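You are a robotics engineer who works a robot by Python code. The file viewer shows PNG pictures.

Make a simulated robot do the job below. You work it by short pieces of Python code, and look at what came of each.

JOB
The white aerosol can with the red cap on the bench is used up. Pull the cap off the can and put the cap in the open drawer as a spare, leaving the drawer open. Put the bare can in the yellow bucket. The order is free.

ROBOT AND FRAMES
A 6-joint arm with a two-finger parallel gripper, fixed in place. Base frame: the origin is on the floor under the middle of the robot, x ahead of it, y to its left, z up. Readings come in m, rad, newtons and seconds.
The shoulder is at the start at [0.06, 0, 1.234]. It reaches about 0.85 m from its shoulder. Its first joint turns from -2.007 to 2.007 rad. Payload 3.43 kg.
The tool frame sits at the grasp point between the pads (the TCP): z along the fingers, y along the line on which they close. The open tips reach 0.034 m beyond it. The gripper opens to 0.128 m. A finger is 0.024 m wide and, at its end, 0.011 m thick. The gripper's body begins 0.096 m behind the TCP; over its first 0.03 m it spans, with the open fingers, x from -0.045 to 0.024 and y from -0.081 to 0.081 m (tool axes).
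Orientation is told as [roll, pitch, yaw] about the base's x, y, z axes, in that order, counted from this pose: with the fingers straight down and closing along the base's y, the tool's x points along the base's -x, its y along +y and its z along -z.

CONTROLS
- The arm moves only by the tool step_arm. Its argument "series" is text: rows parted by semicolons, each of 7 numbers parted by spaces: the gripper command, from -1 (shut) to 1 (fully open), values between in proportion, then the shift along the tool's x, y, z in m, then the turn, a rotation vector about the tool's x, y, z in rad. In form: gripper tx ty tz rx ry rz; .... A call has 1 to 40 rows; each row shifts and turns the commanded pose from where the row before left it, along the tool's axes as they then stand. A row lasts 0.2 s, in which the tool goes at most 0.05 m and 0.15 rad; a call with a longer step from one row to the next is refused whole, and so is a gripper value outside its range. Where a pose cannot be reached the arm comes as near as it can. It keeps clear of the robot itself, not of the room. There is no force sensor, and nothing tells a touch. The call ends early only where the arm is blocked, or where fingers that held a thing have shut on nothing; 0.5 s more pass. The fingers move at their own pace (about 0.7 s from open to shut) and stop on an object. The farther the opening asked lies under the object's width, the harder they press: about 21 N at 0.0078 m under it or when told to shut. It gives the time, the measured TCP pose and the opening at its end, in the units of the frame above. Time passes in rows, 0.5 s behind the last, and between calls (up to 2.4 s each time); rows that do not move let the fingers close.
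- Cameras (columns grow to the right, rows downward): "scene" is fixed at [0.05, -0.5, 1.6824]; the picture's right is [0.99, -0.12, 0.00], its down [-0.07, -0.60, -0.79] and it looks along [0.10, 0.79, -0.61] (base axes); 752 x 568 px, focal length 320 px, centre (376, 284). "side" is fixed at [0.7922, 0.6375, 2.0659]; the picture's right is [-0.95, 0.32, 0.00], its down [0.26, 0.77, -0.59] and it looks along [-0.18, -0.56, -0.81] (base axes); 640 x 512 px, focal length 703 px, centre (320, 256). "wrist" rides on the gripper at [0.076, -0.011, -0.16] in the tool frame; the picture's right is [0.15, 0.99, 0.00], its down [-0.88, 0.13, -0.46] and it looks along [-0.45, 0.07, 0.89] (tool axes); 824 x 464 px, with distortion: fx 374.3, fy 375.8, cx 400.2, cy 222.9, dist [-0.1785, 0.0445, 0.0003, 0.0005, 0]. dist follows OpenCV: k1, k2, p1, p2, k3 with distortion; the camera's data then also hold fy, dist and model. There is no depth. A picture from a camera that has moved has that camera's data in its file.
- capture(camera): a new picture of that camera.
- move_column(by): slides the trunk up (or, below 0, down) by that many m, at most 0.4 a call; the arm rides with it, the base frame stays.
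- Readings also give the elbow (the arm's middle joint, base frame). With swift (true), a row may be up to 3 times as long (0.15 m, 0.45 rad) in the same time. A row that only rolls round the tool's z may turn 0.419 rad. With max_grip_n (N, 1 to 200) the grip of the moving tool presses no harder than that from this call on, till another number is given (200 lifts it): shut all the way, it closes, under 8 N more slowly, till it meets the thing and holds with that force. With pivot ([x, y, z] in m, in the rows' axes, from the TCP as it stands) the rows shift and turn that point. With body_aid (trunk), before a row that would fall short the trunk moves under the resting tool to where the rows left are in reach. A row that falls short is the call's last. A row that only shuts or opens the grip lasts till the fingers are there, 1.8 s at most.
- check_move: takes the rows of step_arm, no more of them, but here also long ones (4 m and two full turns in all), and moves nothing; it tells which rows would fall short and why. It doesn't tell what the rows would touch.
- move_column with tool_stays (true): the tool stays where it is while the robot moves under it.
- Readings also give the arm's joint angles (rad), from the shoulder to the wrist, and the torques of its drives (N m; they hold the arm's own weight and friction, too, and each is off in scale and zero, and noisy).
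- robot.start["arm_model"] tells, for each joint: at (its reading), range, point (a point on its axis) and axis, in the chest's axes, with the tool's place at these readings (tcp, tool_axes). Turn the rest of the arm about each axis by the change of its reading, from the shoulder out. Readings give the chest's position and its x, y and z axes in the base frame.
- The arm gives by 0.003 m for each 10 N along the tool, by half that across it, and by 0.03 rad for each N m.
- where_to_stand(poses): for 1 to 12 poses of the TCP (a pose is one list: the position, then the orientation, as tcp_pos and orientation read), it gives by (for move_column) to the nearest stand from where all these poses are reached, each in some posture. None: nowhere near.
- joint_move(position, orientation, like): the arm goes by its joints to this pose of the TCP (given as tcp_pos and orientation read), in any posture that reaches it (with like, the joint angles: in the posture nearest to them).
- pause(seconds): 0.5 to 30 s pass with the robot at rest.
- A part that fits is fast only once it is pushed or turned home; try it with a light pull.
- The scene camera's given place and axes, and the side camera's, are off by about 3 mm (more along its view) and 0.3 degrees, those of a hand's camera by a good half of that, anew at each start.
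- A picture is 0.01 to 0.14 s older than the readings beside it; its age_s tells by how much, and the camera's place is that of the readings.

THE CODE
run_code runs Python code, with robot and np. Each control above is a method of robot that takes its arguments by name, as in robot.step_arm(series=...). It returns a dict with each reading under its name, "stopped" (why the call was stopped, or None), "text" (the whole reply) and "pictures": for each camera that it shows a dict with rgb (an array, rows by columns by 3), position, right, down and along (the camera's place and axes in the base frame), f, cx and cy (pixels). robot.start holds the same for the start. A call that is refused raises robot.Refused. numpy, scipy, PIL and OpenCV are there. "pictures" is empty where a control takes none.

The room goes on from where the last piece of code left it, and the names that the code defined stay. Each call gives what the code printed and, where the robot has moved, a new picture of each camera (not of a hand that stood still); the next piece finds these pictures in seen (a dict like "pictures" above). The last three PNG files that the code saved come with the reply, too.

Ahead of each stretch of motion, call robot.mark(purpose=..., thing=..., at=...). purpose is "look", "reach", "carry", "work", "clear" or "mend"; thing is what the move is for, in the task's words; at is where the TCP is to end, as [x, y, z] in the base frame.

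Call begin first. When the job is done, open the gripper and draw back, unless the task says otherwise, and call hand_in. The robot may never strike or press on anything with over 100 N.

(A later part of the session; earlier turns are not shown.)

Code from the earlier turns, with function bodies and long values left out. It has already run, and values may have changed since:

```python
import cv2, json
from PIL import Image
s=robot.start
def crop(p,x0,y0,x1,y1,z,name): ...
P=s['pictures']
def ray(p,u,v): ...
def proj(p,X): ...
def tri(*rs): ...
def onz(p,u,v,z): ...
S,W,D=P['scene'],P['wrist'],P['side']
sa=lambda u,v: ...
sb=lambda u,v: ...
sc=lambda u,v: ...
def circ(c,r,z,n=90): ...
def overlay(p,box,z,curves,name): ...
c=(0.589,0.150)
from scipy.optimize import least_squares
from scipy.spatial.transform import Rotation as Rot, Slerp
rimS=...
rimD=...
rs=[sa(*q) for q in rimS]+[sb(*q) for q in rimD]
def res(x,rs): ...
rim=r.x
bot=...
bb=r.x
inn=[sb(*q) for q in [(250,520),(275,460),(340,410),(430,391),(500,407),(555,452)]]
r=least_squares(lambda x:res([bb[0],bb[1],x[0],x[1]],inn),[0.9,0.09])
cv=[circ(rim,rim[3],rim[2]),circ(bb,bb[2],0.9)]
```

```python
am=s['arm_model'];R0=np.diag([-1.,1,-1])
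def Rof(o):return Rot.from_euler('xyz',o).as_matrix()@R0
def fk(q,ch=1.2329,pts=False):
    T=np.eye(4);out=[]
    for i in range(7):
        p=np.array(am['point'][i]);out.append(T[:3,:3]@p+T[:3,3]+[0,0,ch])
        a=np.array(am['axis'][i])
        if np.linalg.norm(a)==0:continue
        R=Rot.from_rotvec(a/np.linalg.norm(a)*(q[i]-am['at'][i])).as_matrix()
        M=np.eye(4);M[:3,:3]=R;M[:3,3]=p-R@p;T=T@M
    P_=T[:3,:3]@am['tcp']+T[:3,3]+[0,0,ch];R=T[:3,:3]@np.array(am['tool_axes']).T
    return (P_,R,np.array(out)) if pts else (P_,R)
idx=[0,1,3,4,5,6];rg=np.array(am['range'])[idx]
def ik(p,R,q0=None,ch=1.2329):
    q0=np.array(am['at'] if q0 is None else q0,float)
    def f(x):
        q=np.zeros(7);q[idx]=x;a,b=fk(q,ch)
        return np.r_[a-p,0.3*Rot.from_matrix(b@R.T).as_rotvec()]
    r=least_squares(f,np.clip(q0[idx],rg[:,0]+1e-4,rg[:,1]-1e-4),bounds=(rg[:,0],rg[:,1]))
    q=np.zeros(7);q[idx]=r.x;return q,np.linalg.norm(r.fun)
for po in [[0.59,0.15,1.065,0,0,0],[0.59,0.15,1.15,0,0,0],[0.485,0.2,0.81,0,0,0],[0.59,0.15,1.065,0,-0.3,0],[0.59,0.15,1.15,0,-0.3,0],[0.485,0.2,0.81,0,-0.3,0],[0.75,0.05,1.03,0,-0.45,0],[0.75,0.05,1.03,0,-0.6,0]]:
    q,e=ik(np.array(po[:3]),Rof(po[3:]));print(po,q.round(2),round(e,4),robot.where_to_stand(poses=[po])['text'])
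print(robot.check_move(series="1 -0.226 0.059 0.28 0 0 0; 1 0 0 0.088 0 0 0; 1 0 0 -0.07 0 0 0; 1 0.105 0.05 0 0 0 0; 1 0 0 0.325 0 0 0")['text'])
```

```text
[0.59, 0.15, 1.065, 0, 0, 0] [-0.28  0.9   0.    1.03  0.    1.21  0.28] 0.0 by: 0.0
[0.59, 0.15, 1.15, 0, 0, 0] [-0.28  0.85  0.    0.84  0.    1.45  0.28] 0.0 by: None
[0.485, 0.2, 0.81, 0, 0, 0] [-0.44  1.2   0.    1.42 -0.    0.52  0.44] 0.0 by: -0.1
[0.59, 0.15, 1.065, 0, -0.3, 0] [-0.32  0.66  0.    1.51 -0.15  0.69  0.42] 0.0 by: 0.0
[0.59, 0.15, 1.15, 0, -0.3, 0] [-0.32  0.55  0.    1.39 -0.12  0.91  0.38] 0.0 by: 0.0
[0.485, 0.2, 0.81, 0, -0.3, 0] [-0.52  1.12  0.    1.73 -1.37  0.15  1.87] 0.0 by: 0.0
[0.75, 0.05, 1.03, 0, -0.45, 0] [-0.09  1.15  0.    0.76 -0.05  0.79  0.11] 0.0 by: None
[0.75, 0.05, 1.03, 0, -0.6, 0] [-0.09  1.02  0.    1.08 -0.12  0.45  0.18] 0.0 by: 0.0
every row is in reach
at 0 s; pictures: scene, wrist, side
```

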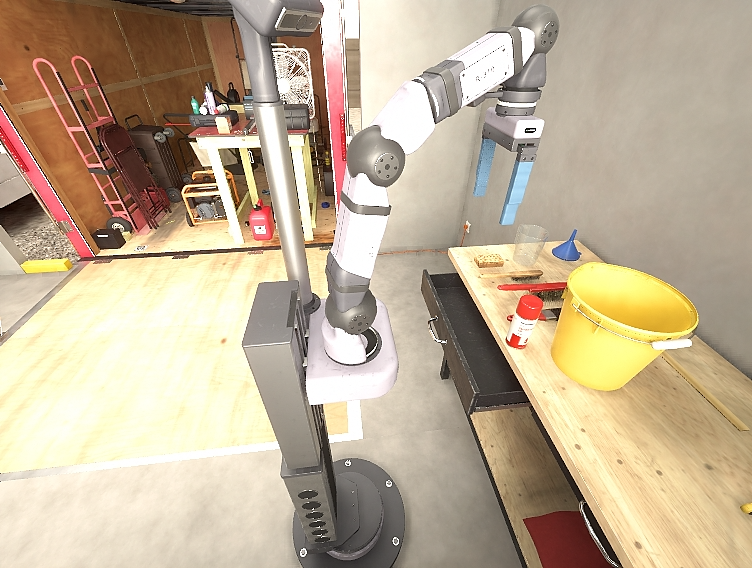

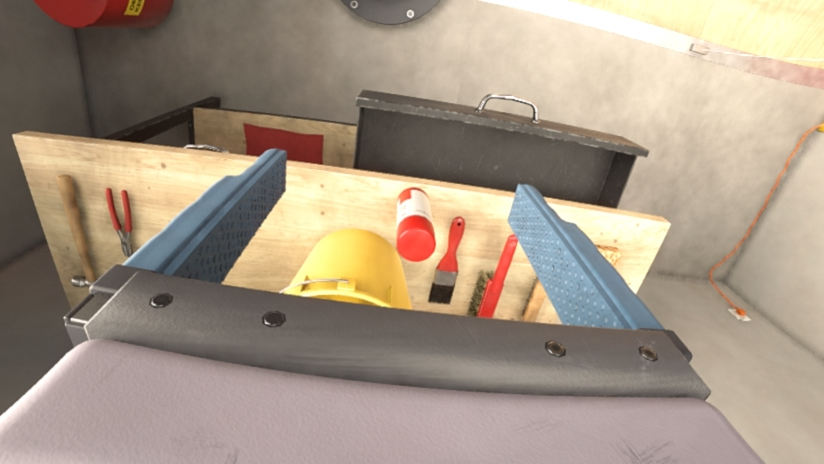

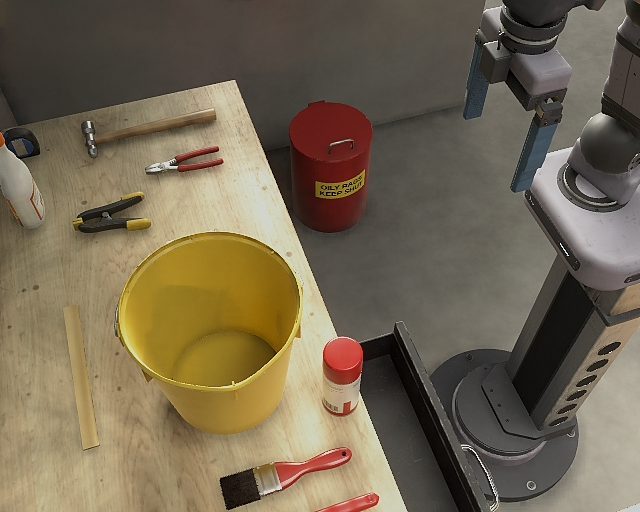

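```python
from scipy.interpolate import PchipInterpolator, BSpline
cur={'p':np.array(s['tcp_pos'],float),'R':Rof(s['orientation']),'g':1.0}
G=lambda w:w/0.064-1
def bez(ctrl,n,ease=True):
    # ctrl rows: x y z roll pitch yaw grip ; quadratic clamped B-spline, eased by arc length
    C=np.array(ctrl,float);k=min(2,len(C)-1)
    t=np.r_[[0]*k,np.linspace(0,1,len(C)-k+1),[1]*k];sp=BSpline(t,C,k)
    u=np.linspace(0,1,600);Q=sp(u);d=np.diff(Q,axis=0)
    L=np.r_[0,np.cumsum(np.hypot(np.linalg.norm(d[:,:3],axis=1),0.3*np.linalg.norm(d[:,3:6],axis=1))+1e-9)]
    a=np.linspace(0,1,n+1)[1:]
    if ease:a=0.25*a+0.75*(a*a*(3-2*a))
    return [(q[:3],Rof(q[3:6]),q[6]) for q in sp(np.interp(a*L[-1],L,u))]
def rows(path):
    p,R=cur['p'],cur['R'];out=[];mx=[0,0]
    for p2,R2,g in path:
        d=R.T@(p2-p);w=Rot.from_matrix(R.T@R2).as_rotvec()
        mx=[max(mx[0],np.linalg.norm(d)),max(mx[1],np.linalg.norm(w))]
        out.append(' '.join('%.6f'%x for x in [np.clip(g,-1,1),*d,*w]));p,R=p2,R2
    print('rows',len(out),'max step',np.round(mx,3))
    return '; '.join(out)
def here():return [*cur['p'],*Rot.from_matrix(cur['R']@R0.T).as_euler('xyz'),cur['g']]
def go(path,**k):
    global last
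    last=robot.step_arm(series=rows(path),**k)
    cur.update(p=np.array(path[-1][0]),R=path[-1][1],g=path[-1][2])
    print(last['text']);print('aim',np.round(here(),4));return last
path=bez([here(),[0.575,0.148,1.29,0,0,-0.5,G(0.10)],[0.589,0.150,1.13,0,0,-0.5,G(0.10)]],14)
ck=robot.check_move(series=rows(path))['text'];print(ck)
if 'every row' in ck:
    robot.mark(purpose='reach',thing='red cap of the aerosol can',at=[0.589,0.150,1.065])
    go(path)
```

```text
rows 14 max step [0.039 0.06 ]
every row is in reach
rows 14 max step [0.039 0.06 ]
t: 3.4
tcp_pos: [0.5885, 0.1516, 1.1281]
orientation: [-0.001, 0.003, -0.505]
width: 0.1012
joint angles: [-0.278, 0.853, 0.0, 0.909, 0.002, 1.381, 0.78]
joint torques: [-0.2, -16.87, 0.15, -5.78, -0.04, -0.17, -0.03]
elbow: [0.2976, 0.0673, 1.4039]
joints allow a turn about the tool's z of: [2.094, -3.665]
trunk travel left (down, up): [-0.914, 0.076]
chest position: [-0.0001, 0.0, 1.2329]
chest axes: [[1.0, 0.0, 0.0001], [0.0, 1.0, 0.0], [-0.0001, 0.0, 1.0]]
aim [ 0.589   0.15    1.13    0.      0.     -0.5     0.5625]
at 3 s; pictures: scene, wrist, side
```

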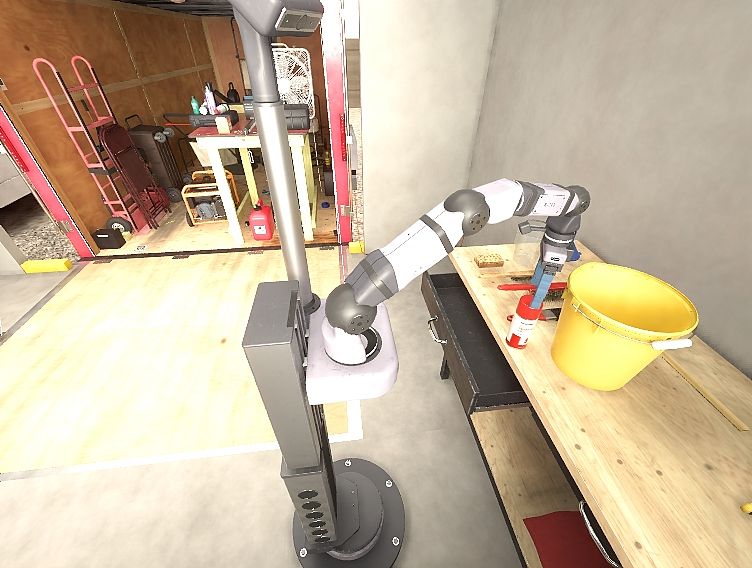

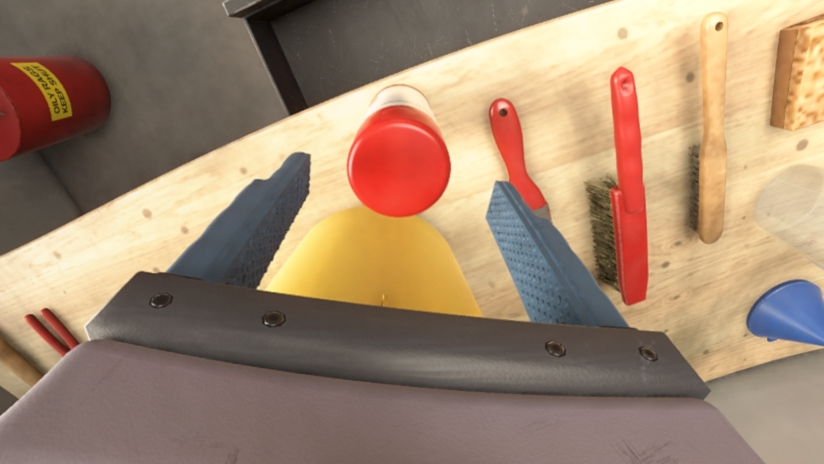

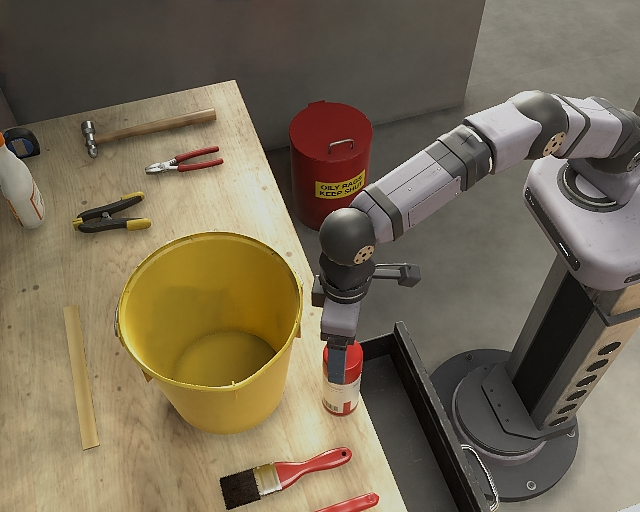

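```python
W1=seen['wrist'];S1=seen['scene'];D1=seen['side']
c=(0.589,0.1505)
overlay(W1,(330,70,470,230),6,[circ(c,0.032,0.9),circ(c,0.031,1.026),circ(c,0.030,1.071)],'a.png')
print('hole',tri(ray(W1,503.5,112),sb(762,761),sc(626,462)))
print('knots',tri(ray(W1,213,171),sa(578,728),sc(216,347)))
print('top',tri(ray(W1,399,167),ray(S,470+494/8,270+254/8),ray(D,290+424/8,320+268/8),ray(W,360+452/8,170+603/8)))
def fingers(r):
    p=np.array(r['tcp_pos']);R=Rof(r['orientation']);w=r['width']/2;out=[]
    for sg in(-1,1):
        out.append(np.array([[-.012,sg*w,.034],[.012,sg*w,.034],[.012,sg*(w+.011),.034],[-.012,sg*(w+.011),.034],[-.012,sg*w,.034]])@R.T+p)
    return out
overlay(D1,(290,270,430,430),6,fingers(last),'b.png')
overlay(S1,(490,220,610,360),7,fingers(last),'c.png')
```

```text
hole (array([0.6179, 0.2501, 0.9135]), [0.0024, 0.0031, 0.0008])
knots (array([ 0.566 , -0.0424,  0.9247]), [0.0087, 0.0064, 0.013])
top (array([0.5883, 0.1505, 1.072 ]), [0.0033, 0.0002, 0.0039, 0.001])
at 3 s; pictures: a.png, b.png, c.png
```

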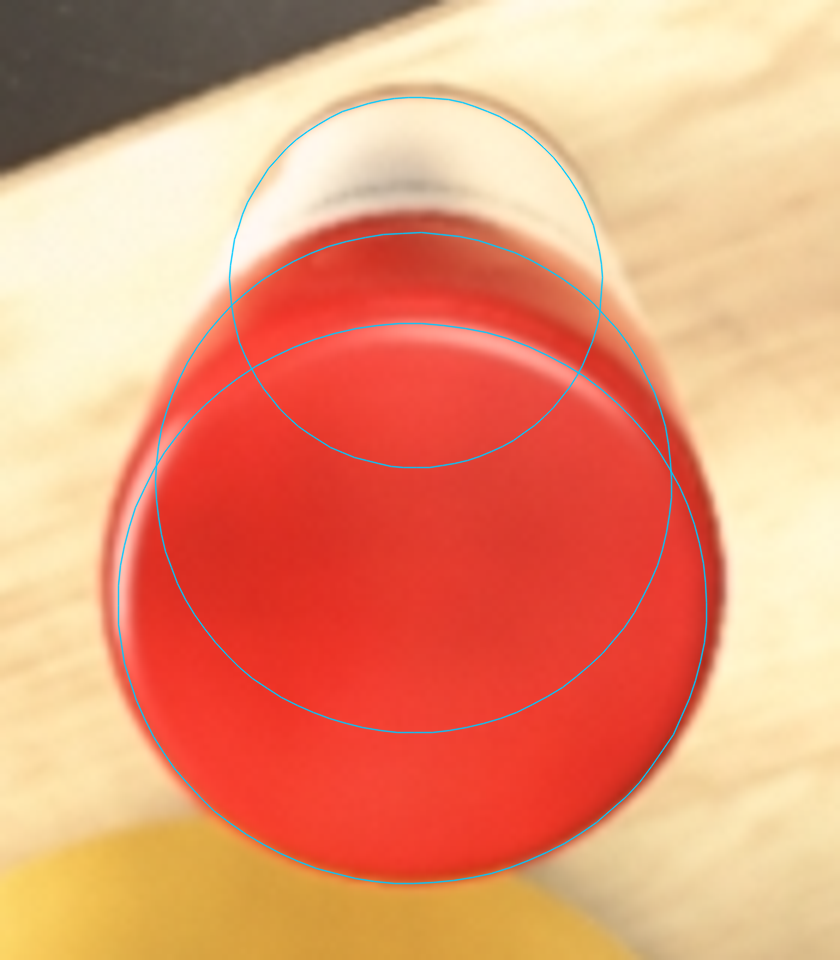

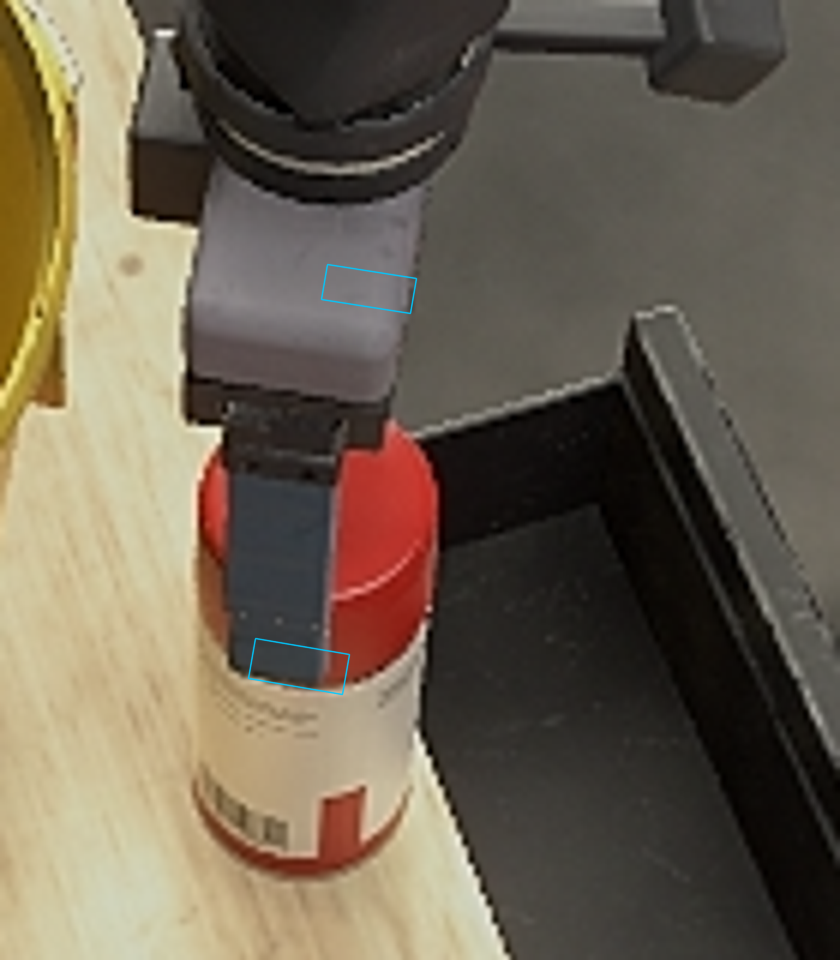

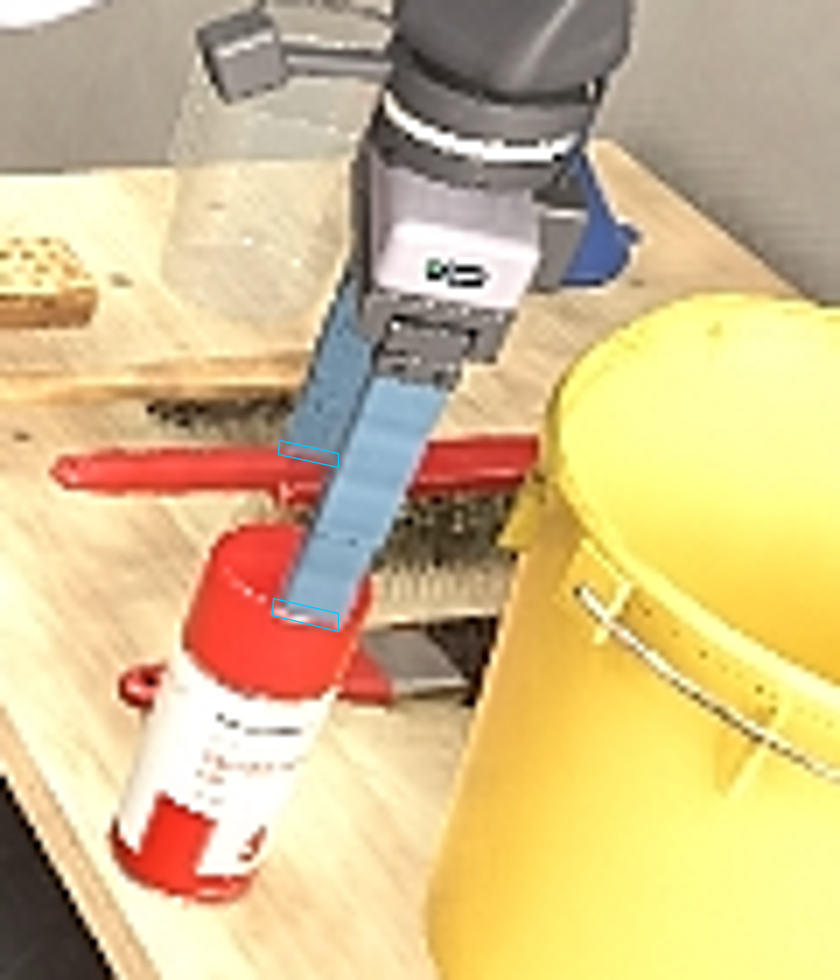

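```python
h=here()
path=bez([h,[0.5875,0.1503,1.066,0,0,-0.5,G(0.08)]],5)
path.append((path[-1][0],path[-1][1],-1))
go(path)
crop(last['pictures']['scene'],490,240,610,360,7,'c.png') if last['pictures'] else None
```

```text
rows 6 max step [0.017 0.   ]
t: 5.6
tcp_pos: [0.5874, 0.1492, 1.065]
orientation: [-0.002, -0.002, -0.504]
width: 0.0647
joint angles: [-0.278, 0.892, 0.0, 1.049, 0.0, 1.201, 0.782]
joint torques: [0.08, -16.33, 0.08, -6.38, -0.02, 0.0, -0.02]
elbow: [0.3022, 0.0671, 1.3949]
joints allow a turn about the tool's z of: [2.094, -3.665]
trunk travel left (down, up): [-0.914, 0.076]
chest position: [0.0001, 0.0, 1.2329]
chest axes: [[1.0, 0.0, 0.0], [0.0, 1.0, 0.0], [0.0, 0.0, 1.0]]
aim [ 0.5875  0.1503  1.066   0.      0.     -0.5    -1.    ]
at 6 s; pictures: scene, wrist, side
```

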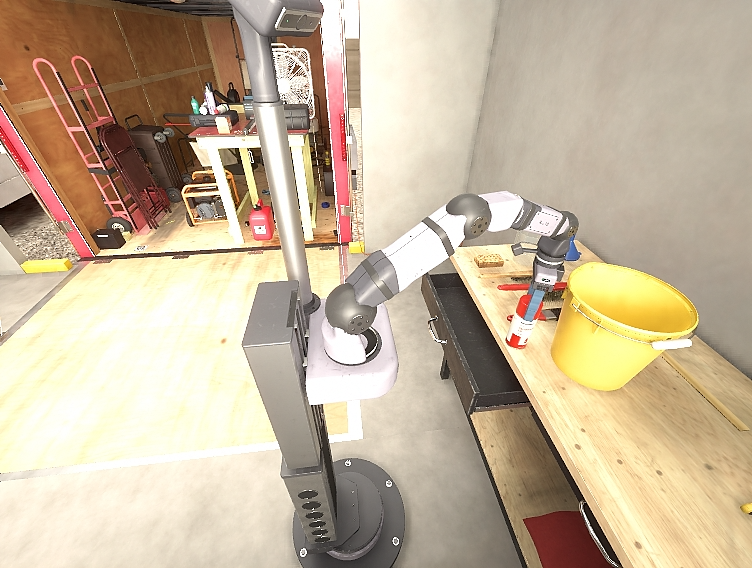

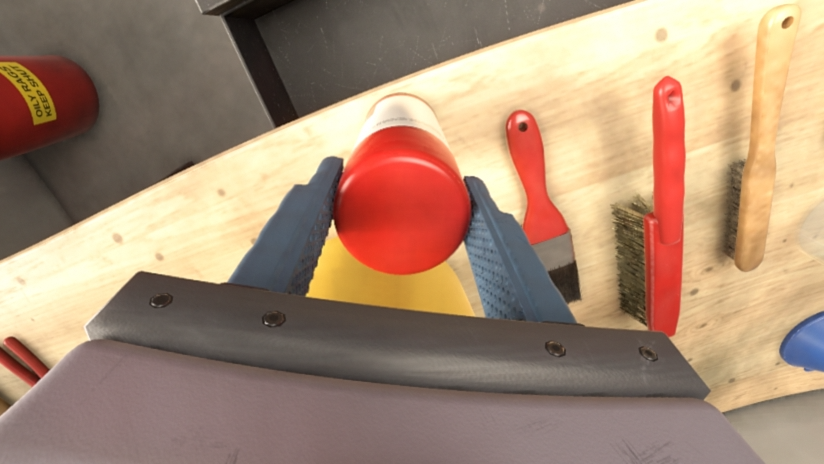

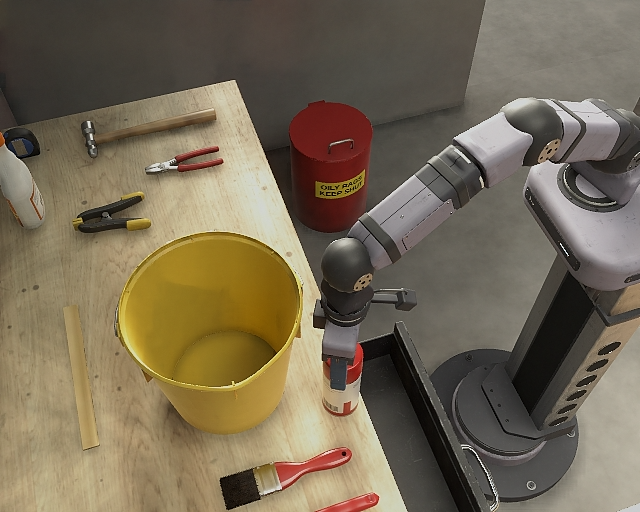

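```python
W2=seen['wrist'];S2=seen['scene'];D2=seen['side']
crop(S2,490,270,580,360,9,'a.png');crop(D2,300,330,390,425,9,'b.png');crop(W2,310,80,500,290,4,'c.png')
```

```text
at 6 s; pictures: a.png, b.png, c.png
```

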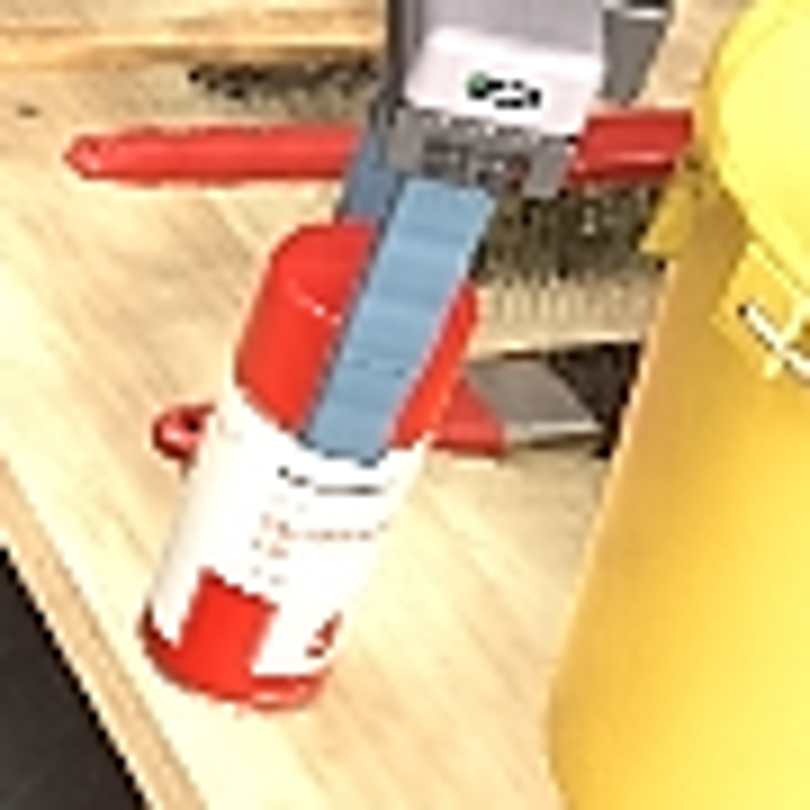

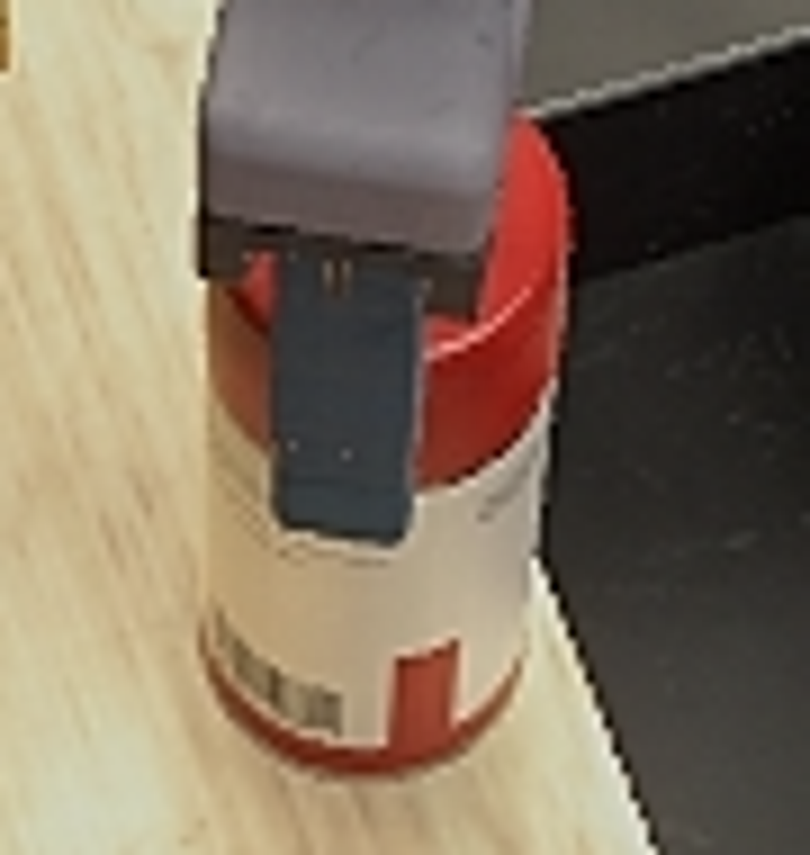

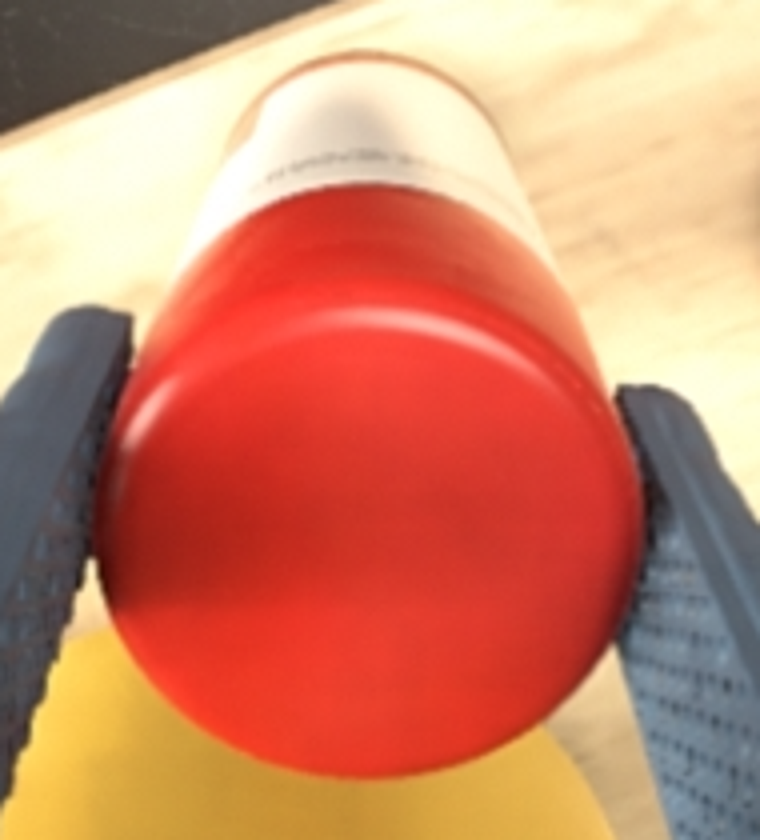

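```python
robot.mark(purpose='work',thing='red cap: pull it off the can',at=[0.5875,0.1503,1.13])
h=here();e=list(h);e[2]+=0.015
go(bez([h,e],5))
Pn={k:robot.capture(camera=k)['pictures'][k] for k in('scene','side','wrist')}
crop(Pn['scene'],490,270,580,360,9,'a.png');crop(Pn['side'],300,330,390,425,9,'b.png');crop(Pn['wrist'],310,80,500,290,4,'c.png')
```

```text
rows 5 max step [0.004 0.   ]
t: 7.0
tcp_pos: [0.5866, 0.1501, 1.0798]
orientation: [-0.003, 0.0, -0.504]
width: 0.0647
joint angles: [-0.279, 0.876, 0.0, 1.028, -0.002, 1.237, 0.782]
joint torques: [0.04, -18.7, 0.31, -6.95, 0.02, 0.02, -0.06]
elbow: [0.3021, 0.0675, 1.3964]
joints allow a turn about the tool's z of: [2.094, -3.665]
trunk travel left (down, up): [-0.914, 0.076]
chest position: [0.0004, 0.0001, 1.2329]
chest axes: [[1.0, 0.0, -0.0003], [0.0, 1.0, -0.0001], [0.0003, 0.0001, 1.0]]
aim [ 0.5875  0.1503  1.081   0.      0.     -0.5    -1.    ]
at 7 s; pictures: scene, wrist, side, a.png, b.png, c.png
```

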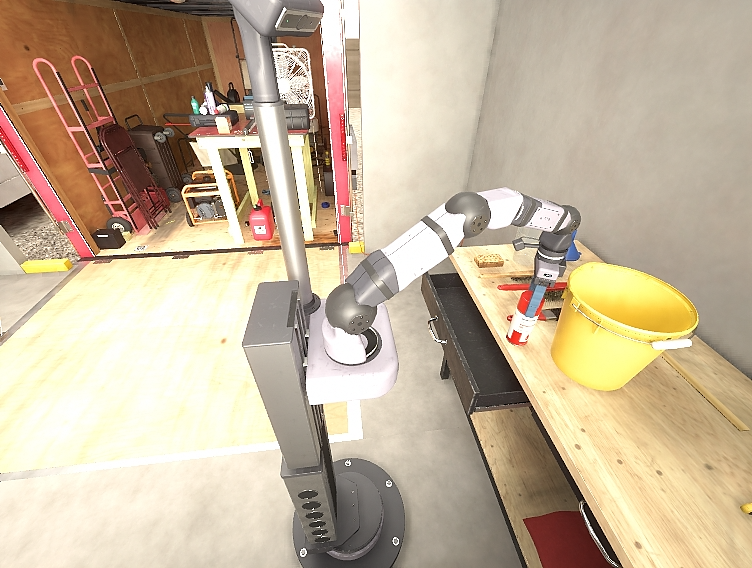

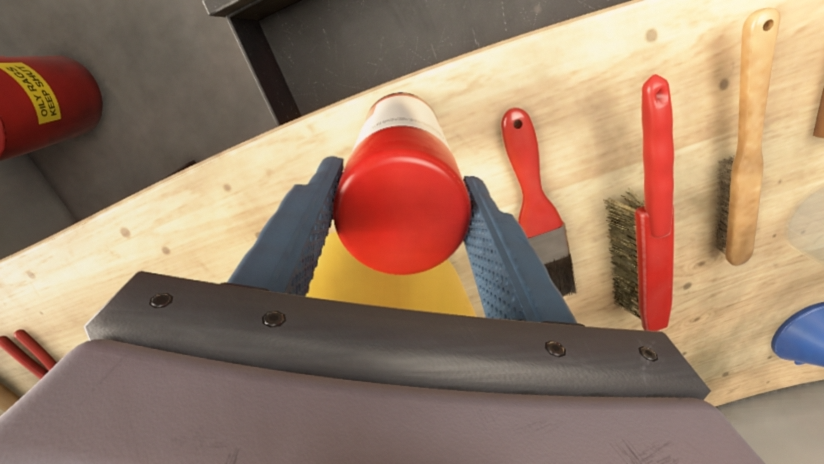

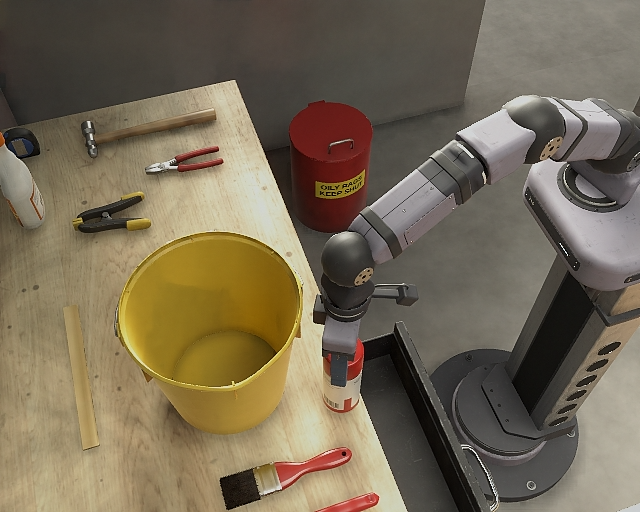

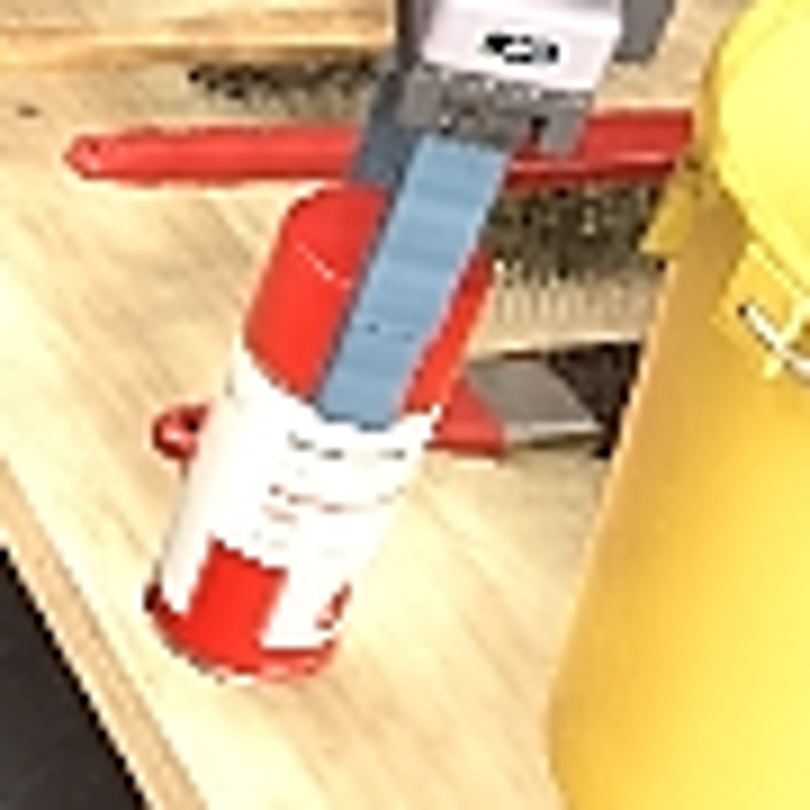

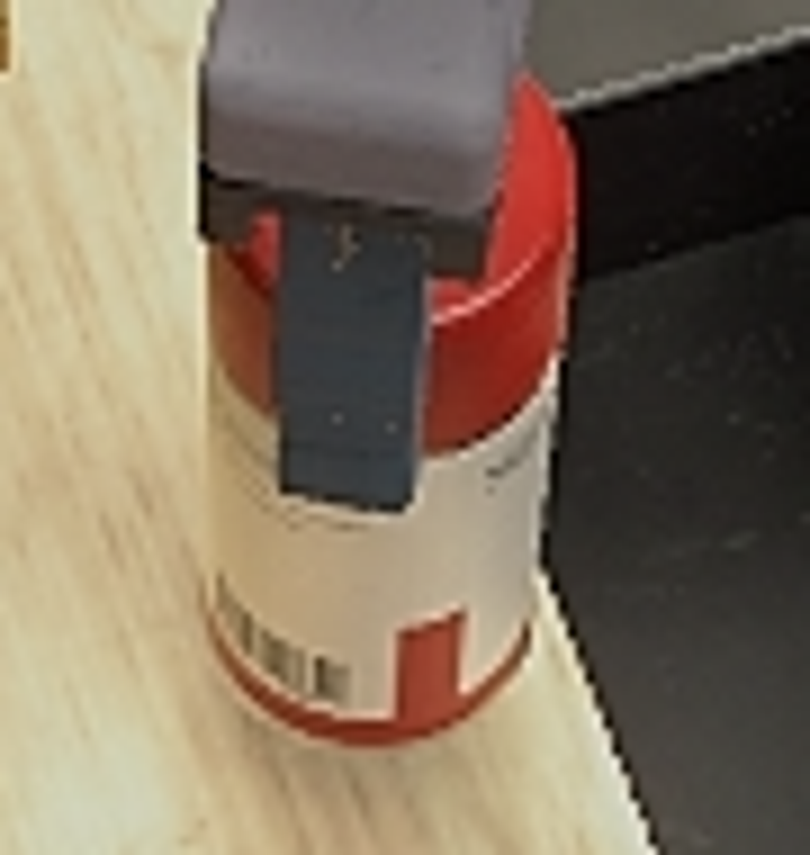

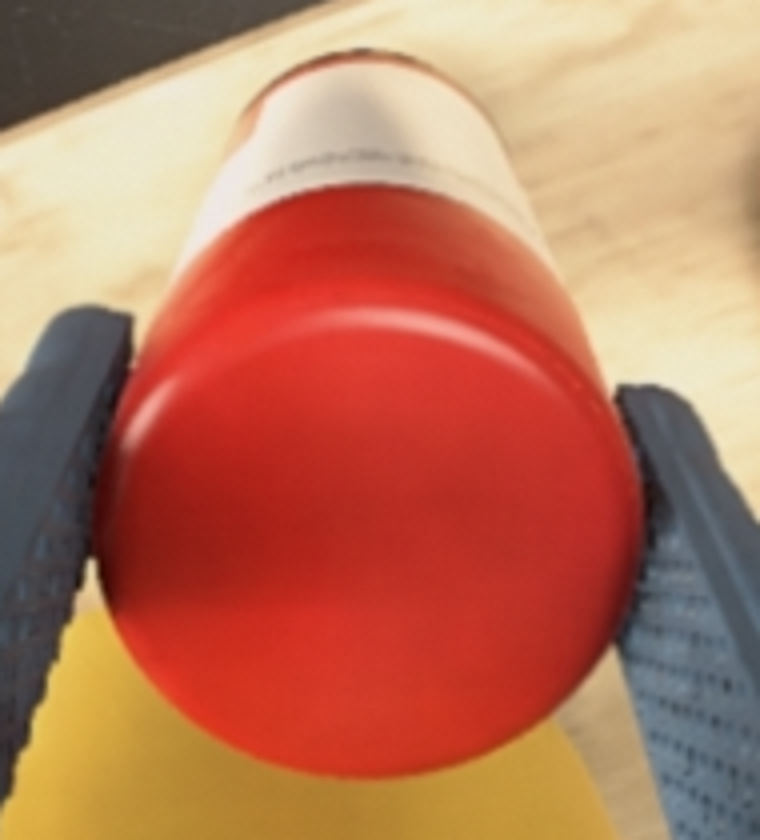

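```python
from scipy.ndimage import map_coordinates
def avg(cam,n=6):
    ps=[robot.capture(camera=cam)['pictures'][cam] for _ in range(n)]
    p=dict(ps[0]);p['rgb']=np.mean([q['rgb'] for q in ps],0).round().astype(np.uint8);return p
W3,S3,D3=avg('wrist',2),avg('scene',2),avg('side',2)
def profile(p,c,r,zs,da=0):
    v=np.array(p['position'][:2])-c;a=np.arctan2(v[1],v[0])+da
    X=np.stack([c[0]+r*np.cos(a)+0*zs,c[1]+r*np.sin(a)+0*zs,zs],1);q=proj(p,X)-0.5
    return np.stack([map_coordinates(p['rgb'][...,k].astype(float),[q[:,1],q[:,0]],order=1) for k in range(3)],1)
zs=np.arange(0.87,1.25,0.0005);c0=np.array([0.5875,0.151])
for nm,p in(('S',S),('D',D),('W',W),('W1',W1),('W2',W2)):
  for da in(-0.3,0,0.3):
    pr=profile(p,c0,0.033,zs,da);g=pr[:,1]/pr[:,0].clip(1)
    m=g<0.58;print(nm,da,zs[1:][m[1:]!=m[:-1]].round(4))
overlay(W2,(300,130,510,260),6,fingers({'tcp_pos':[0.5874,0.1492,1.065],'orientation':[-0.002,-0.002,-0.504],'width':0.0647}),'a.png')
overlay(S,(460,150,530,235),10,fingers(s),'b.png')
overlay(D,(450,80,550,200),8,fingers(s),'c.png')
```

```text
S -0.3 [0.9035 0.957  1.0295 1.1175 1.1245 1.154 ]
S 0 [0.9045 0.957  1.03   1.074  1.0765 1.1215 1.128  1.1595]
S 0.3 [0.9055 0.9215 1.0305 1.072  1.077  1.124  1.127  1.1295 1.1325 1.1635]
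D -0.3 [0.906  0.9155 1.0315 1.1795]
D 0 [0.9085 0.921  1.0345 1.1835]
D 0.3 [0.914  0.964  1.0375 1.1745]
W -0.3 [0.91   0.9155 1.033  1.167 ]
W 0 [0.91   0.9175 1.0325 1.173 ]
W 0.3 [0.9105 0.9575 1.033  1.167 ]
W1 -0.3 [1.0415 1.096  1.1005 1.192 ]
W1 0 [1.035  1.2035]
W1 0.3 [1.036  1.1925]
W2 -0.3 [1.0385 1.092  1.0955 1.159  1.203 ]
W2 0 [1.0375 1.1665 1.2035]
W2 0.3 [1.039 1.158 1.203]
at 7 s; pictures: a.png, b.png, c.png
```

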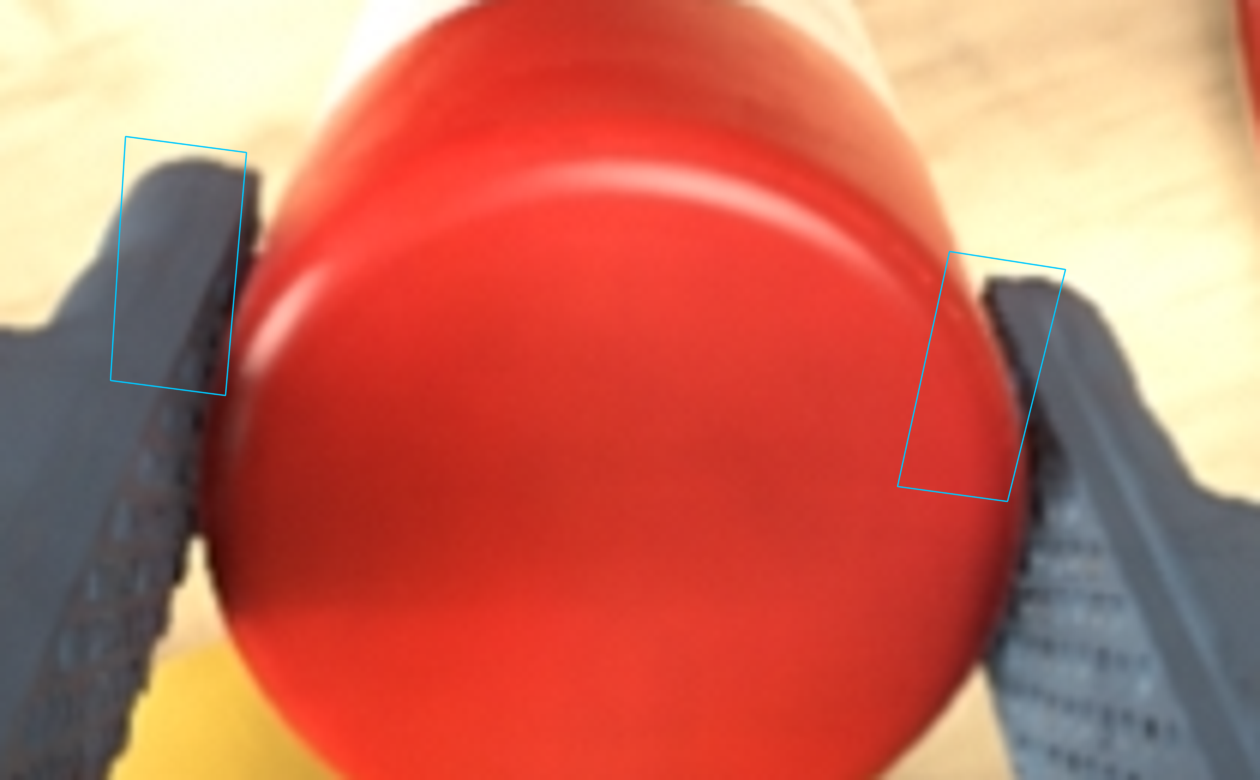

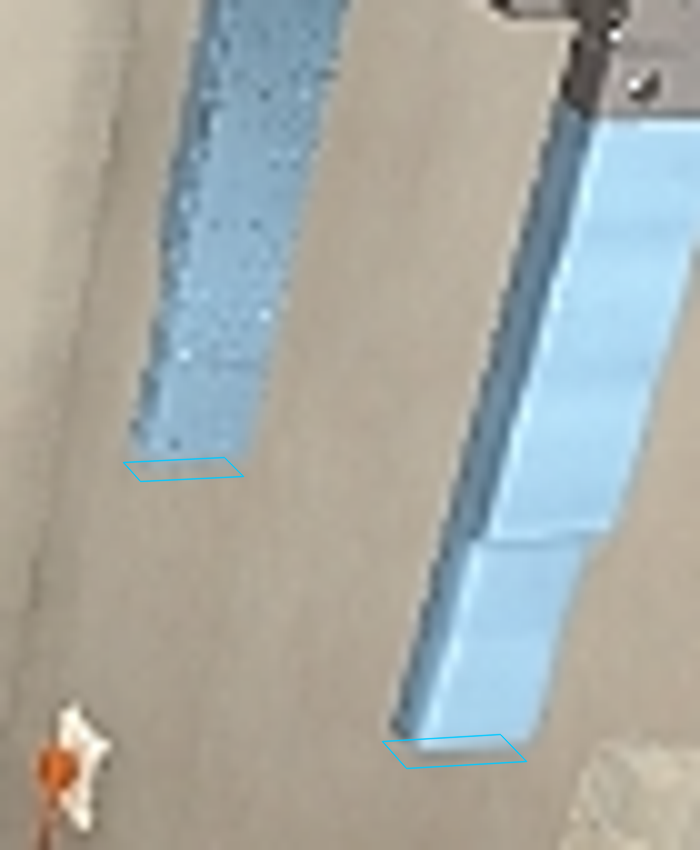

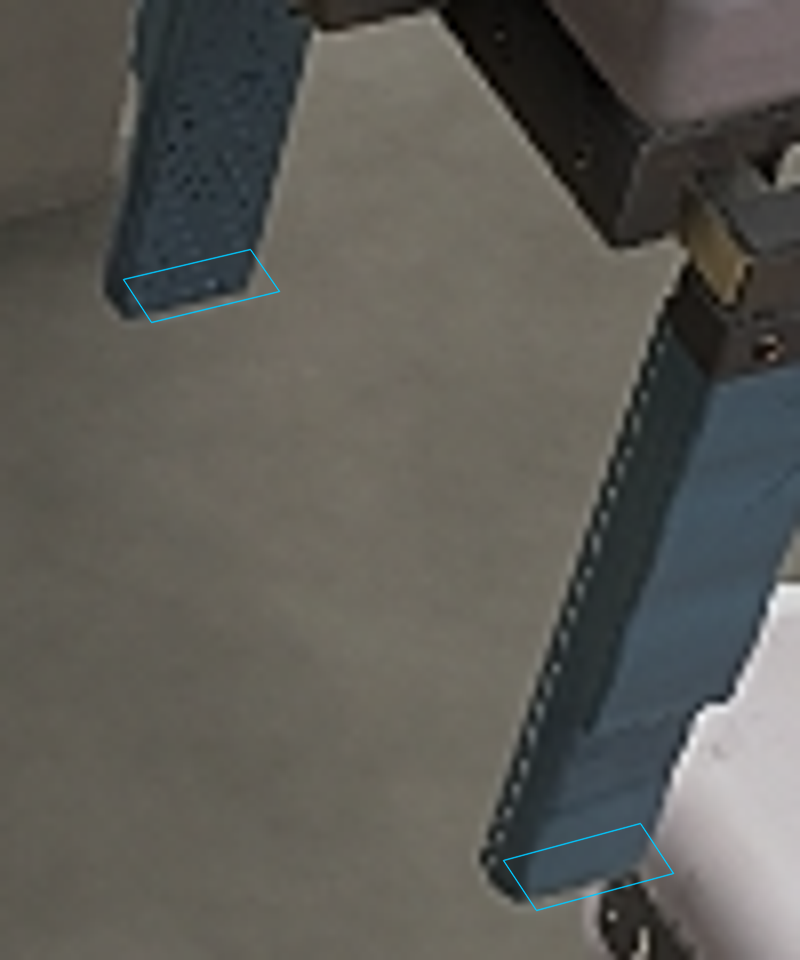

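```python
robot.mark(purpose='mend',thing='red cap: grip it higher, clear of the can',at=[0.5875,0.1503,1.079])
h=here();a=list(h);a[2]=1.066
b=list(a);b[6]=G(0.078);c_=list(b);c_[2]=1.079
path=bez([h,a],4);path.append((path[-1][0],path[-1][1],-1));path.append((path[-1][0],path[-1][1],b[6]))
path+=bez([b,c_],3);path.append((path[-1][0],path[-1][1],-1))
go(path)
robot.mark(purpose='work',thing='red cap: pull it off the can',at=[0.5875,0.1503,1.13])
h=here();e=list(h);e[2]+=0.012
go(bez([h,e],4))
Pn={k:robot.capture(camera=k)['pictures'][k] for k in('scene','side','wrist')}
crop(Pn['scene'],490,270,580,360,9,'a.png');crop(Pn['side'],300,330,390,425,9,'b.png');crop(Pn['wrist'],310,80,500,290,4,'c.png')
```

```text
rows 10 max step [0.006 0.   ]
t: 10.2
tcp_pos: [0.5878, 0.1508, 1.0782]
orientation: [-0.002, 0.0, -0.504]
width: 0.0646
joint angles: [-0.279, 0.878, 0.0, 1.031, -0.002, 1.232, 0.784]
joint torques: [0.12, -16.37, -0.1, -5.85, 0.03, -0.14, -0.02]
elbow: [0.3021, 0.0675, 1.3964]
joints allow a turn about the tool's z of: [2.094, -3.665]
trunk travel left (down, up): [-0.914, 0.076]
chest position: [0.0001, 0.0, 1.2329]
chest axes: [[1.0, 0.0, 0.0], [0.0, 1.0, 0.0], [0.0, 0.0, 1.0]]
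aim [ 0.5875  0.1503  1.079   0.      0.     -0.5    -1.    ]
rows 4 max step [0.004 0.   ]
t: 11.5
tcp_pos: [0.5879, 0.1509, 1.0901]
orientation: [-0.003, 0.0, -0.504]
width: 0.0646
joint angles: [-0.279, 0.867, 0.0, 1.009, -0.002, 1.265, 0.784]
joint torques: [-0.05, -17.49, -0.07, -7.09, 0.02, 0.0, -0.02]
elbow: [0.2977, 0.068, 1.4015]
joints allow a turn about the tool's z of: [2.094, -3.665]
trunk travel left (down, up): [-0.914, 0.076]
chest position: [0.0004, 0.0001, 1.2329]
chest axes: [[1.0, 0.0, -0.0003], [0.0, 1.0, -0.0001], [0.0003, 0.0001, 1.0]]
aim [ 0.5875  0.1503  1.091   0.      0.     -0.5    -1.    ]
at 11 s; pictures: scene, wrist, side, a.png, b.png, c.png
```

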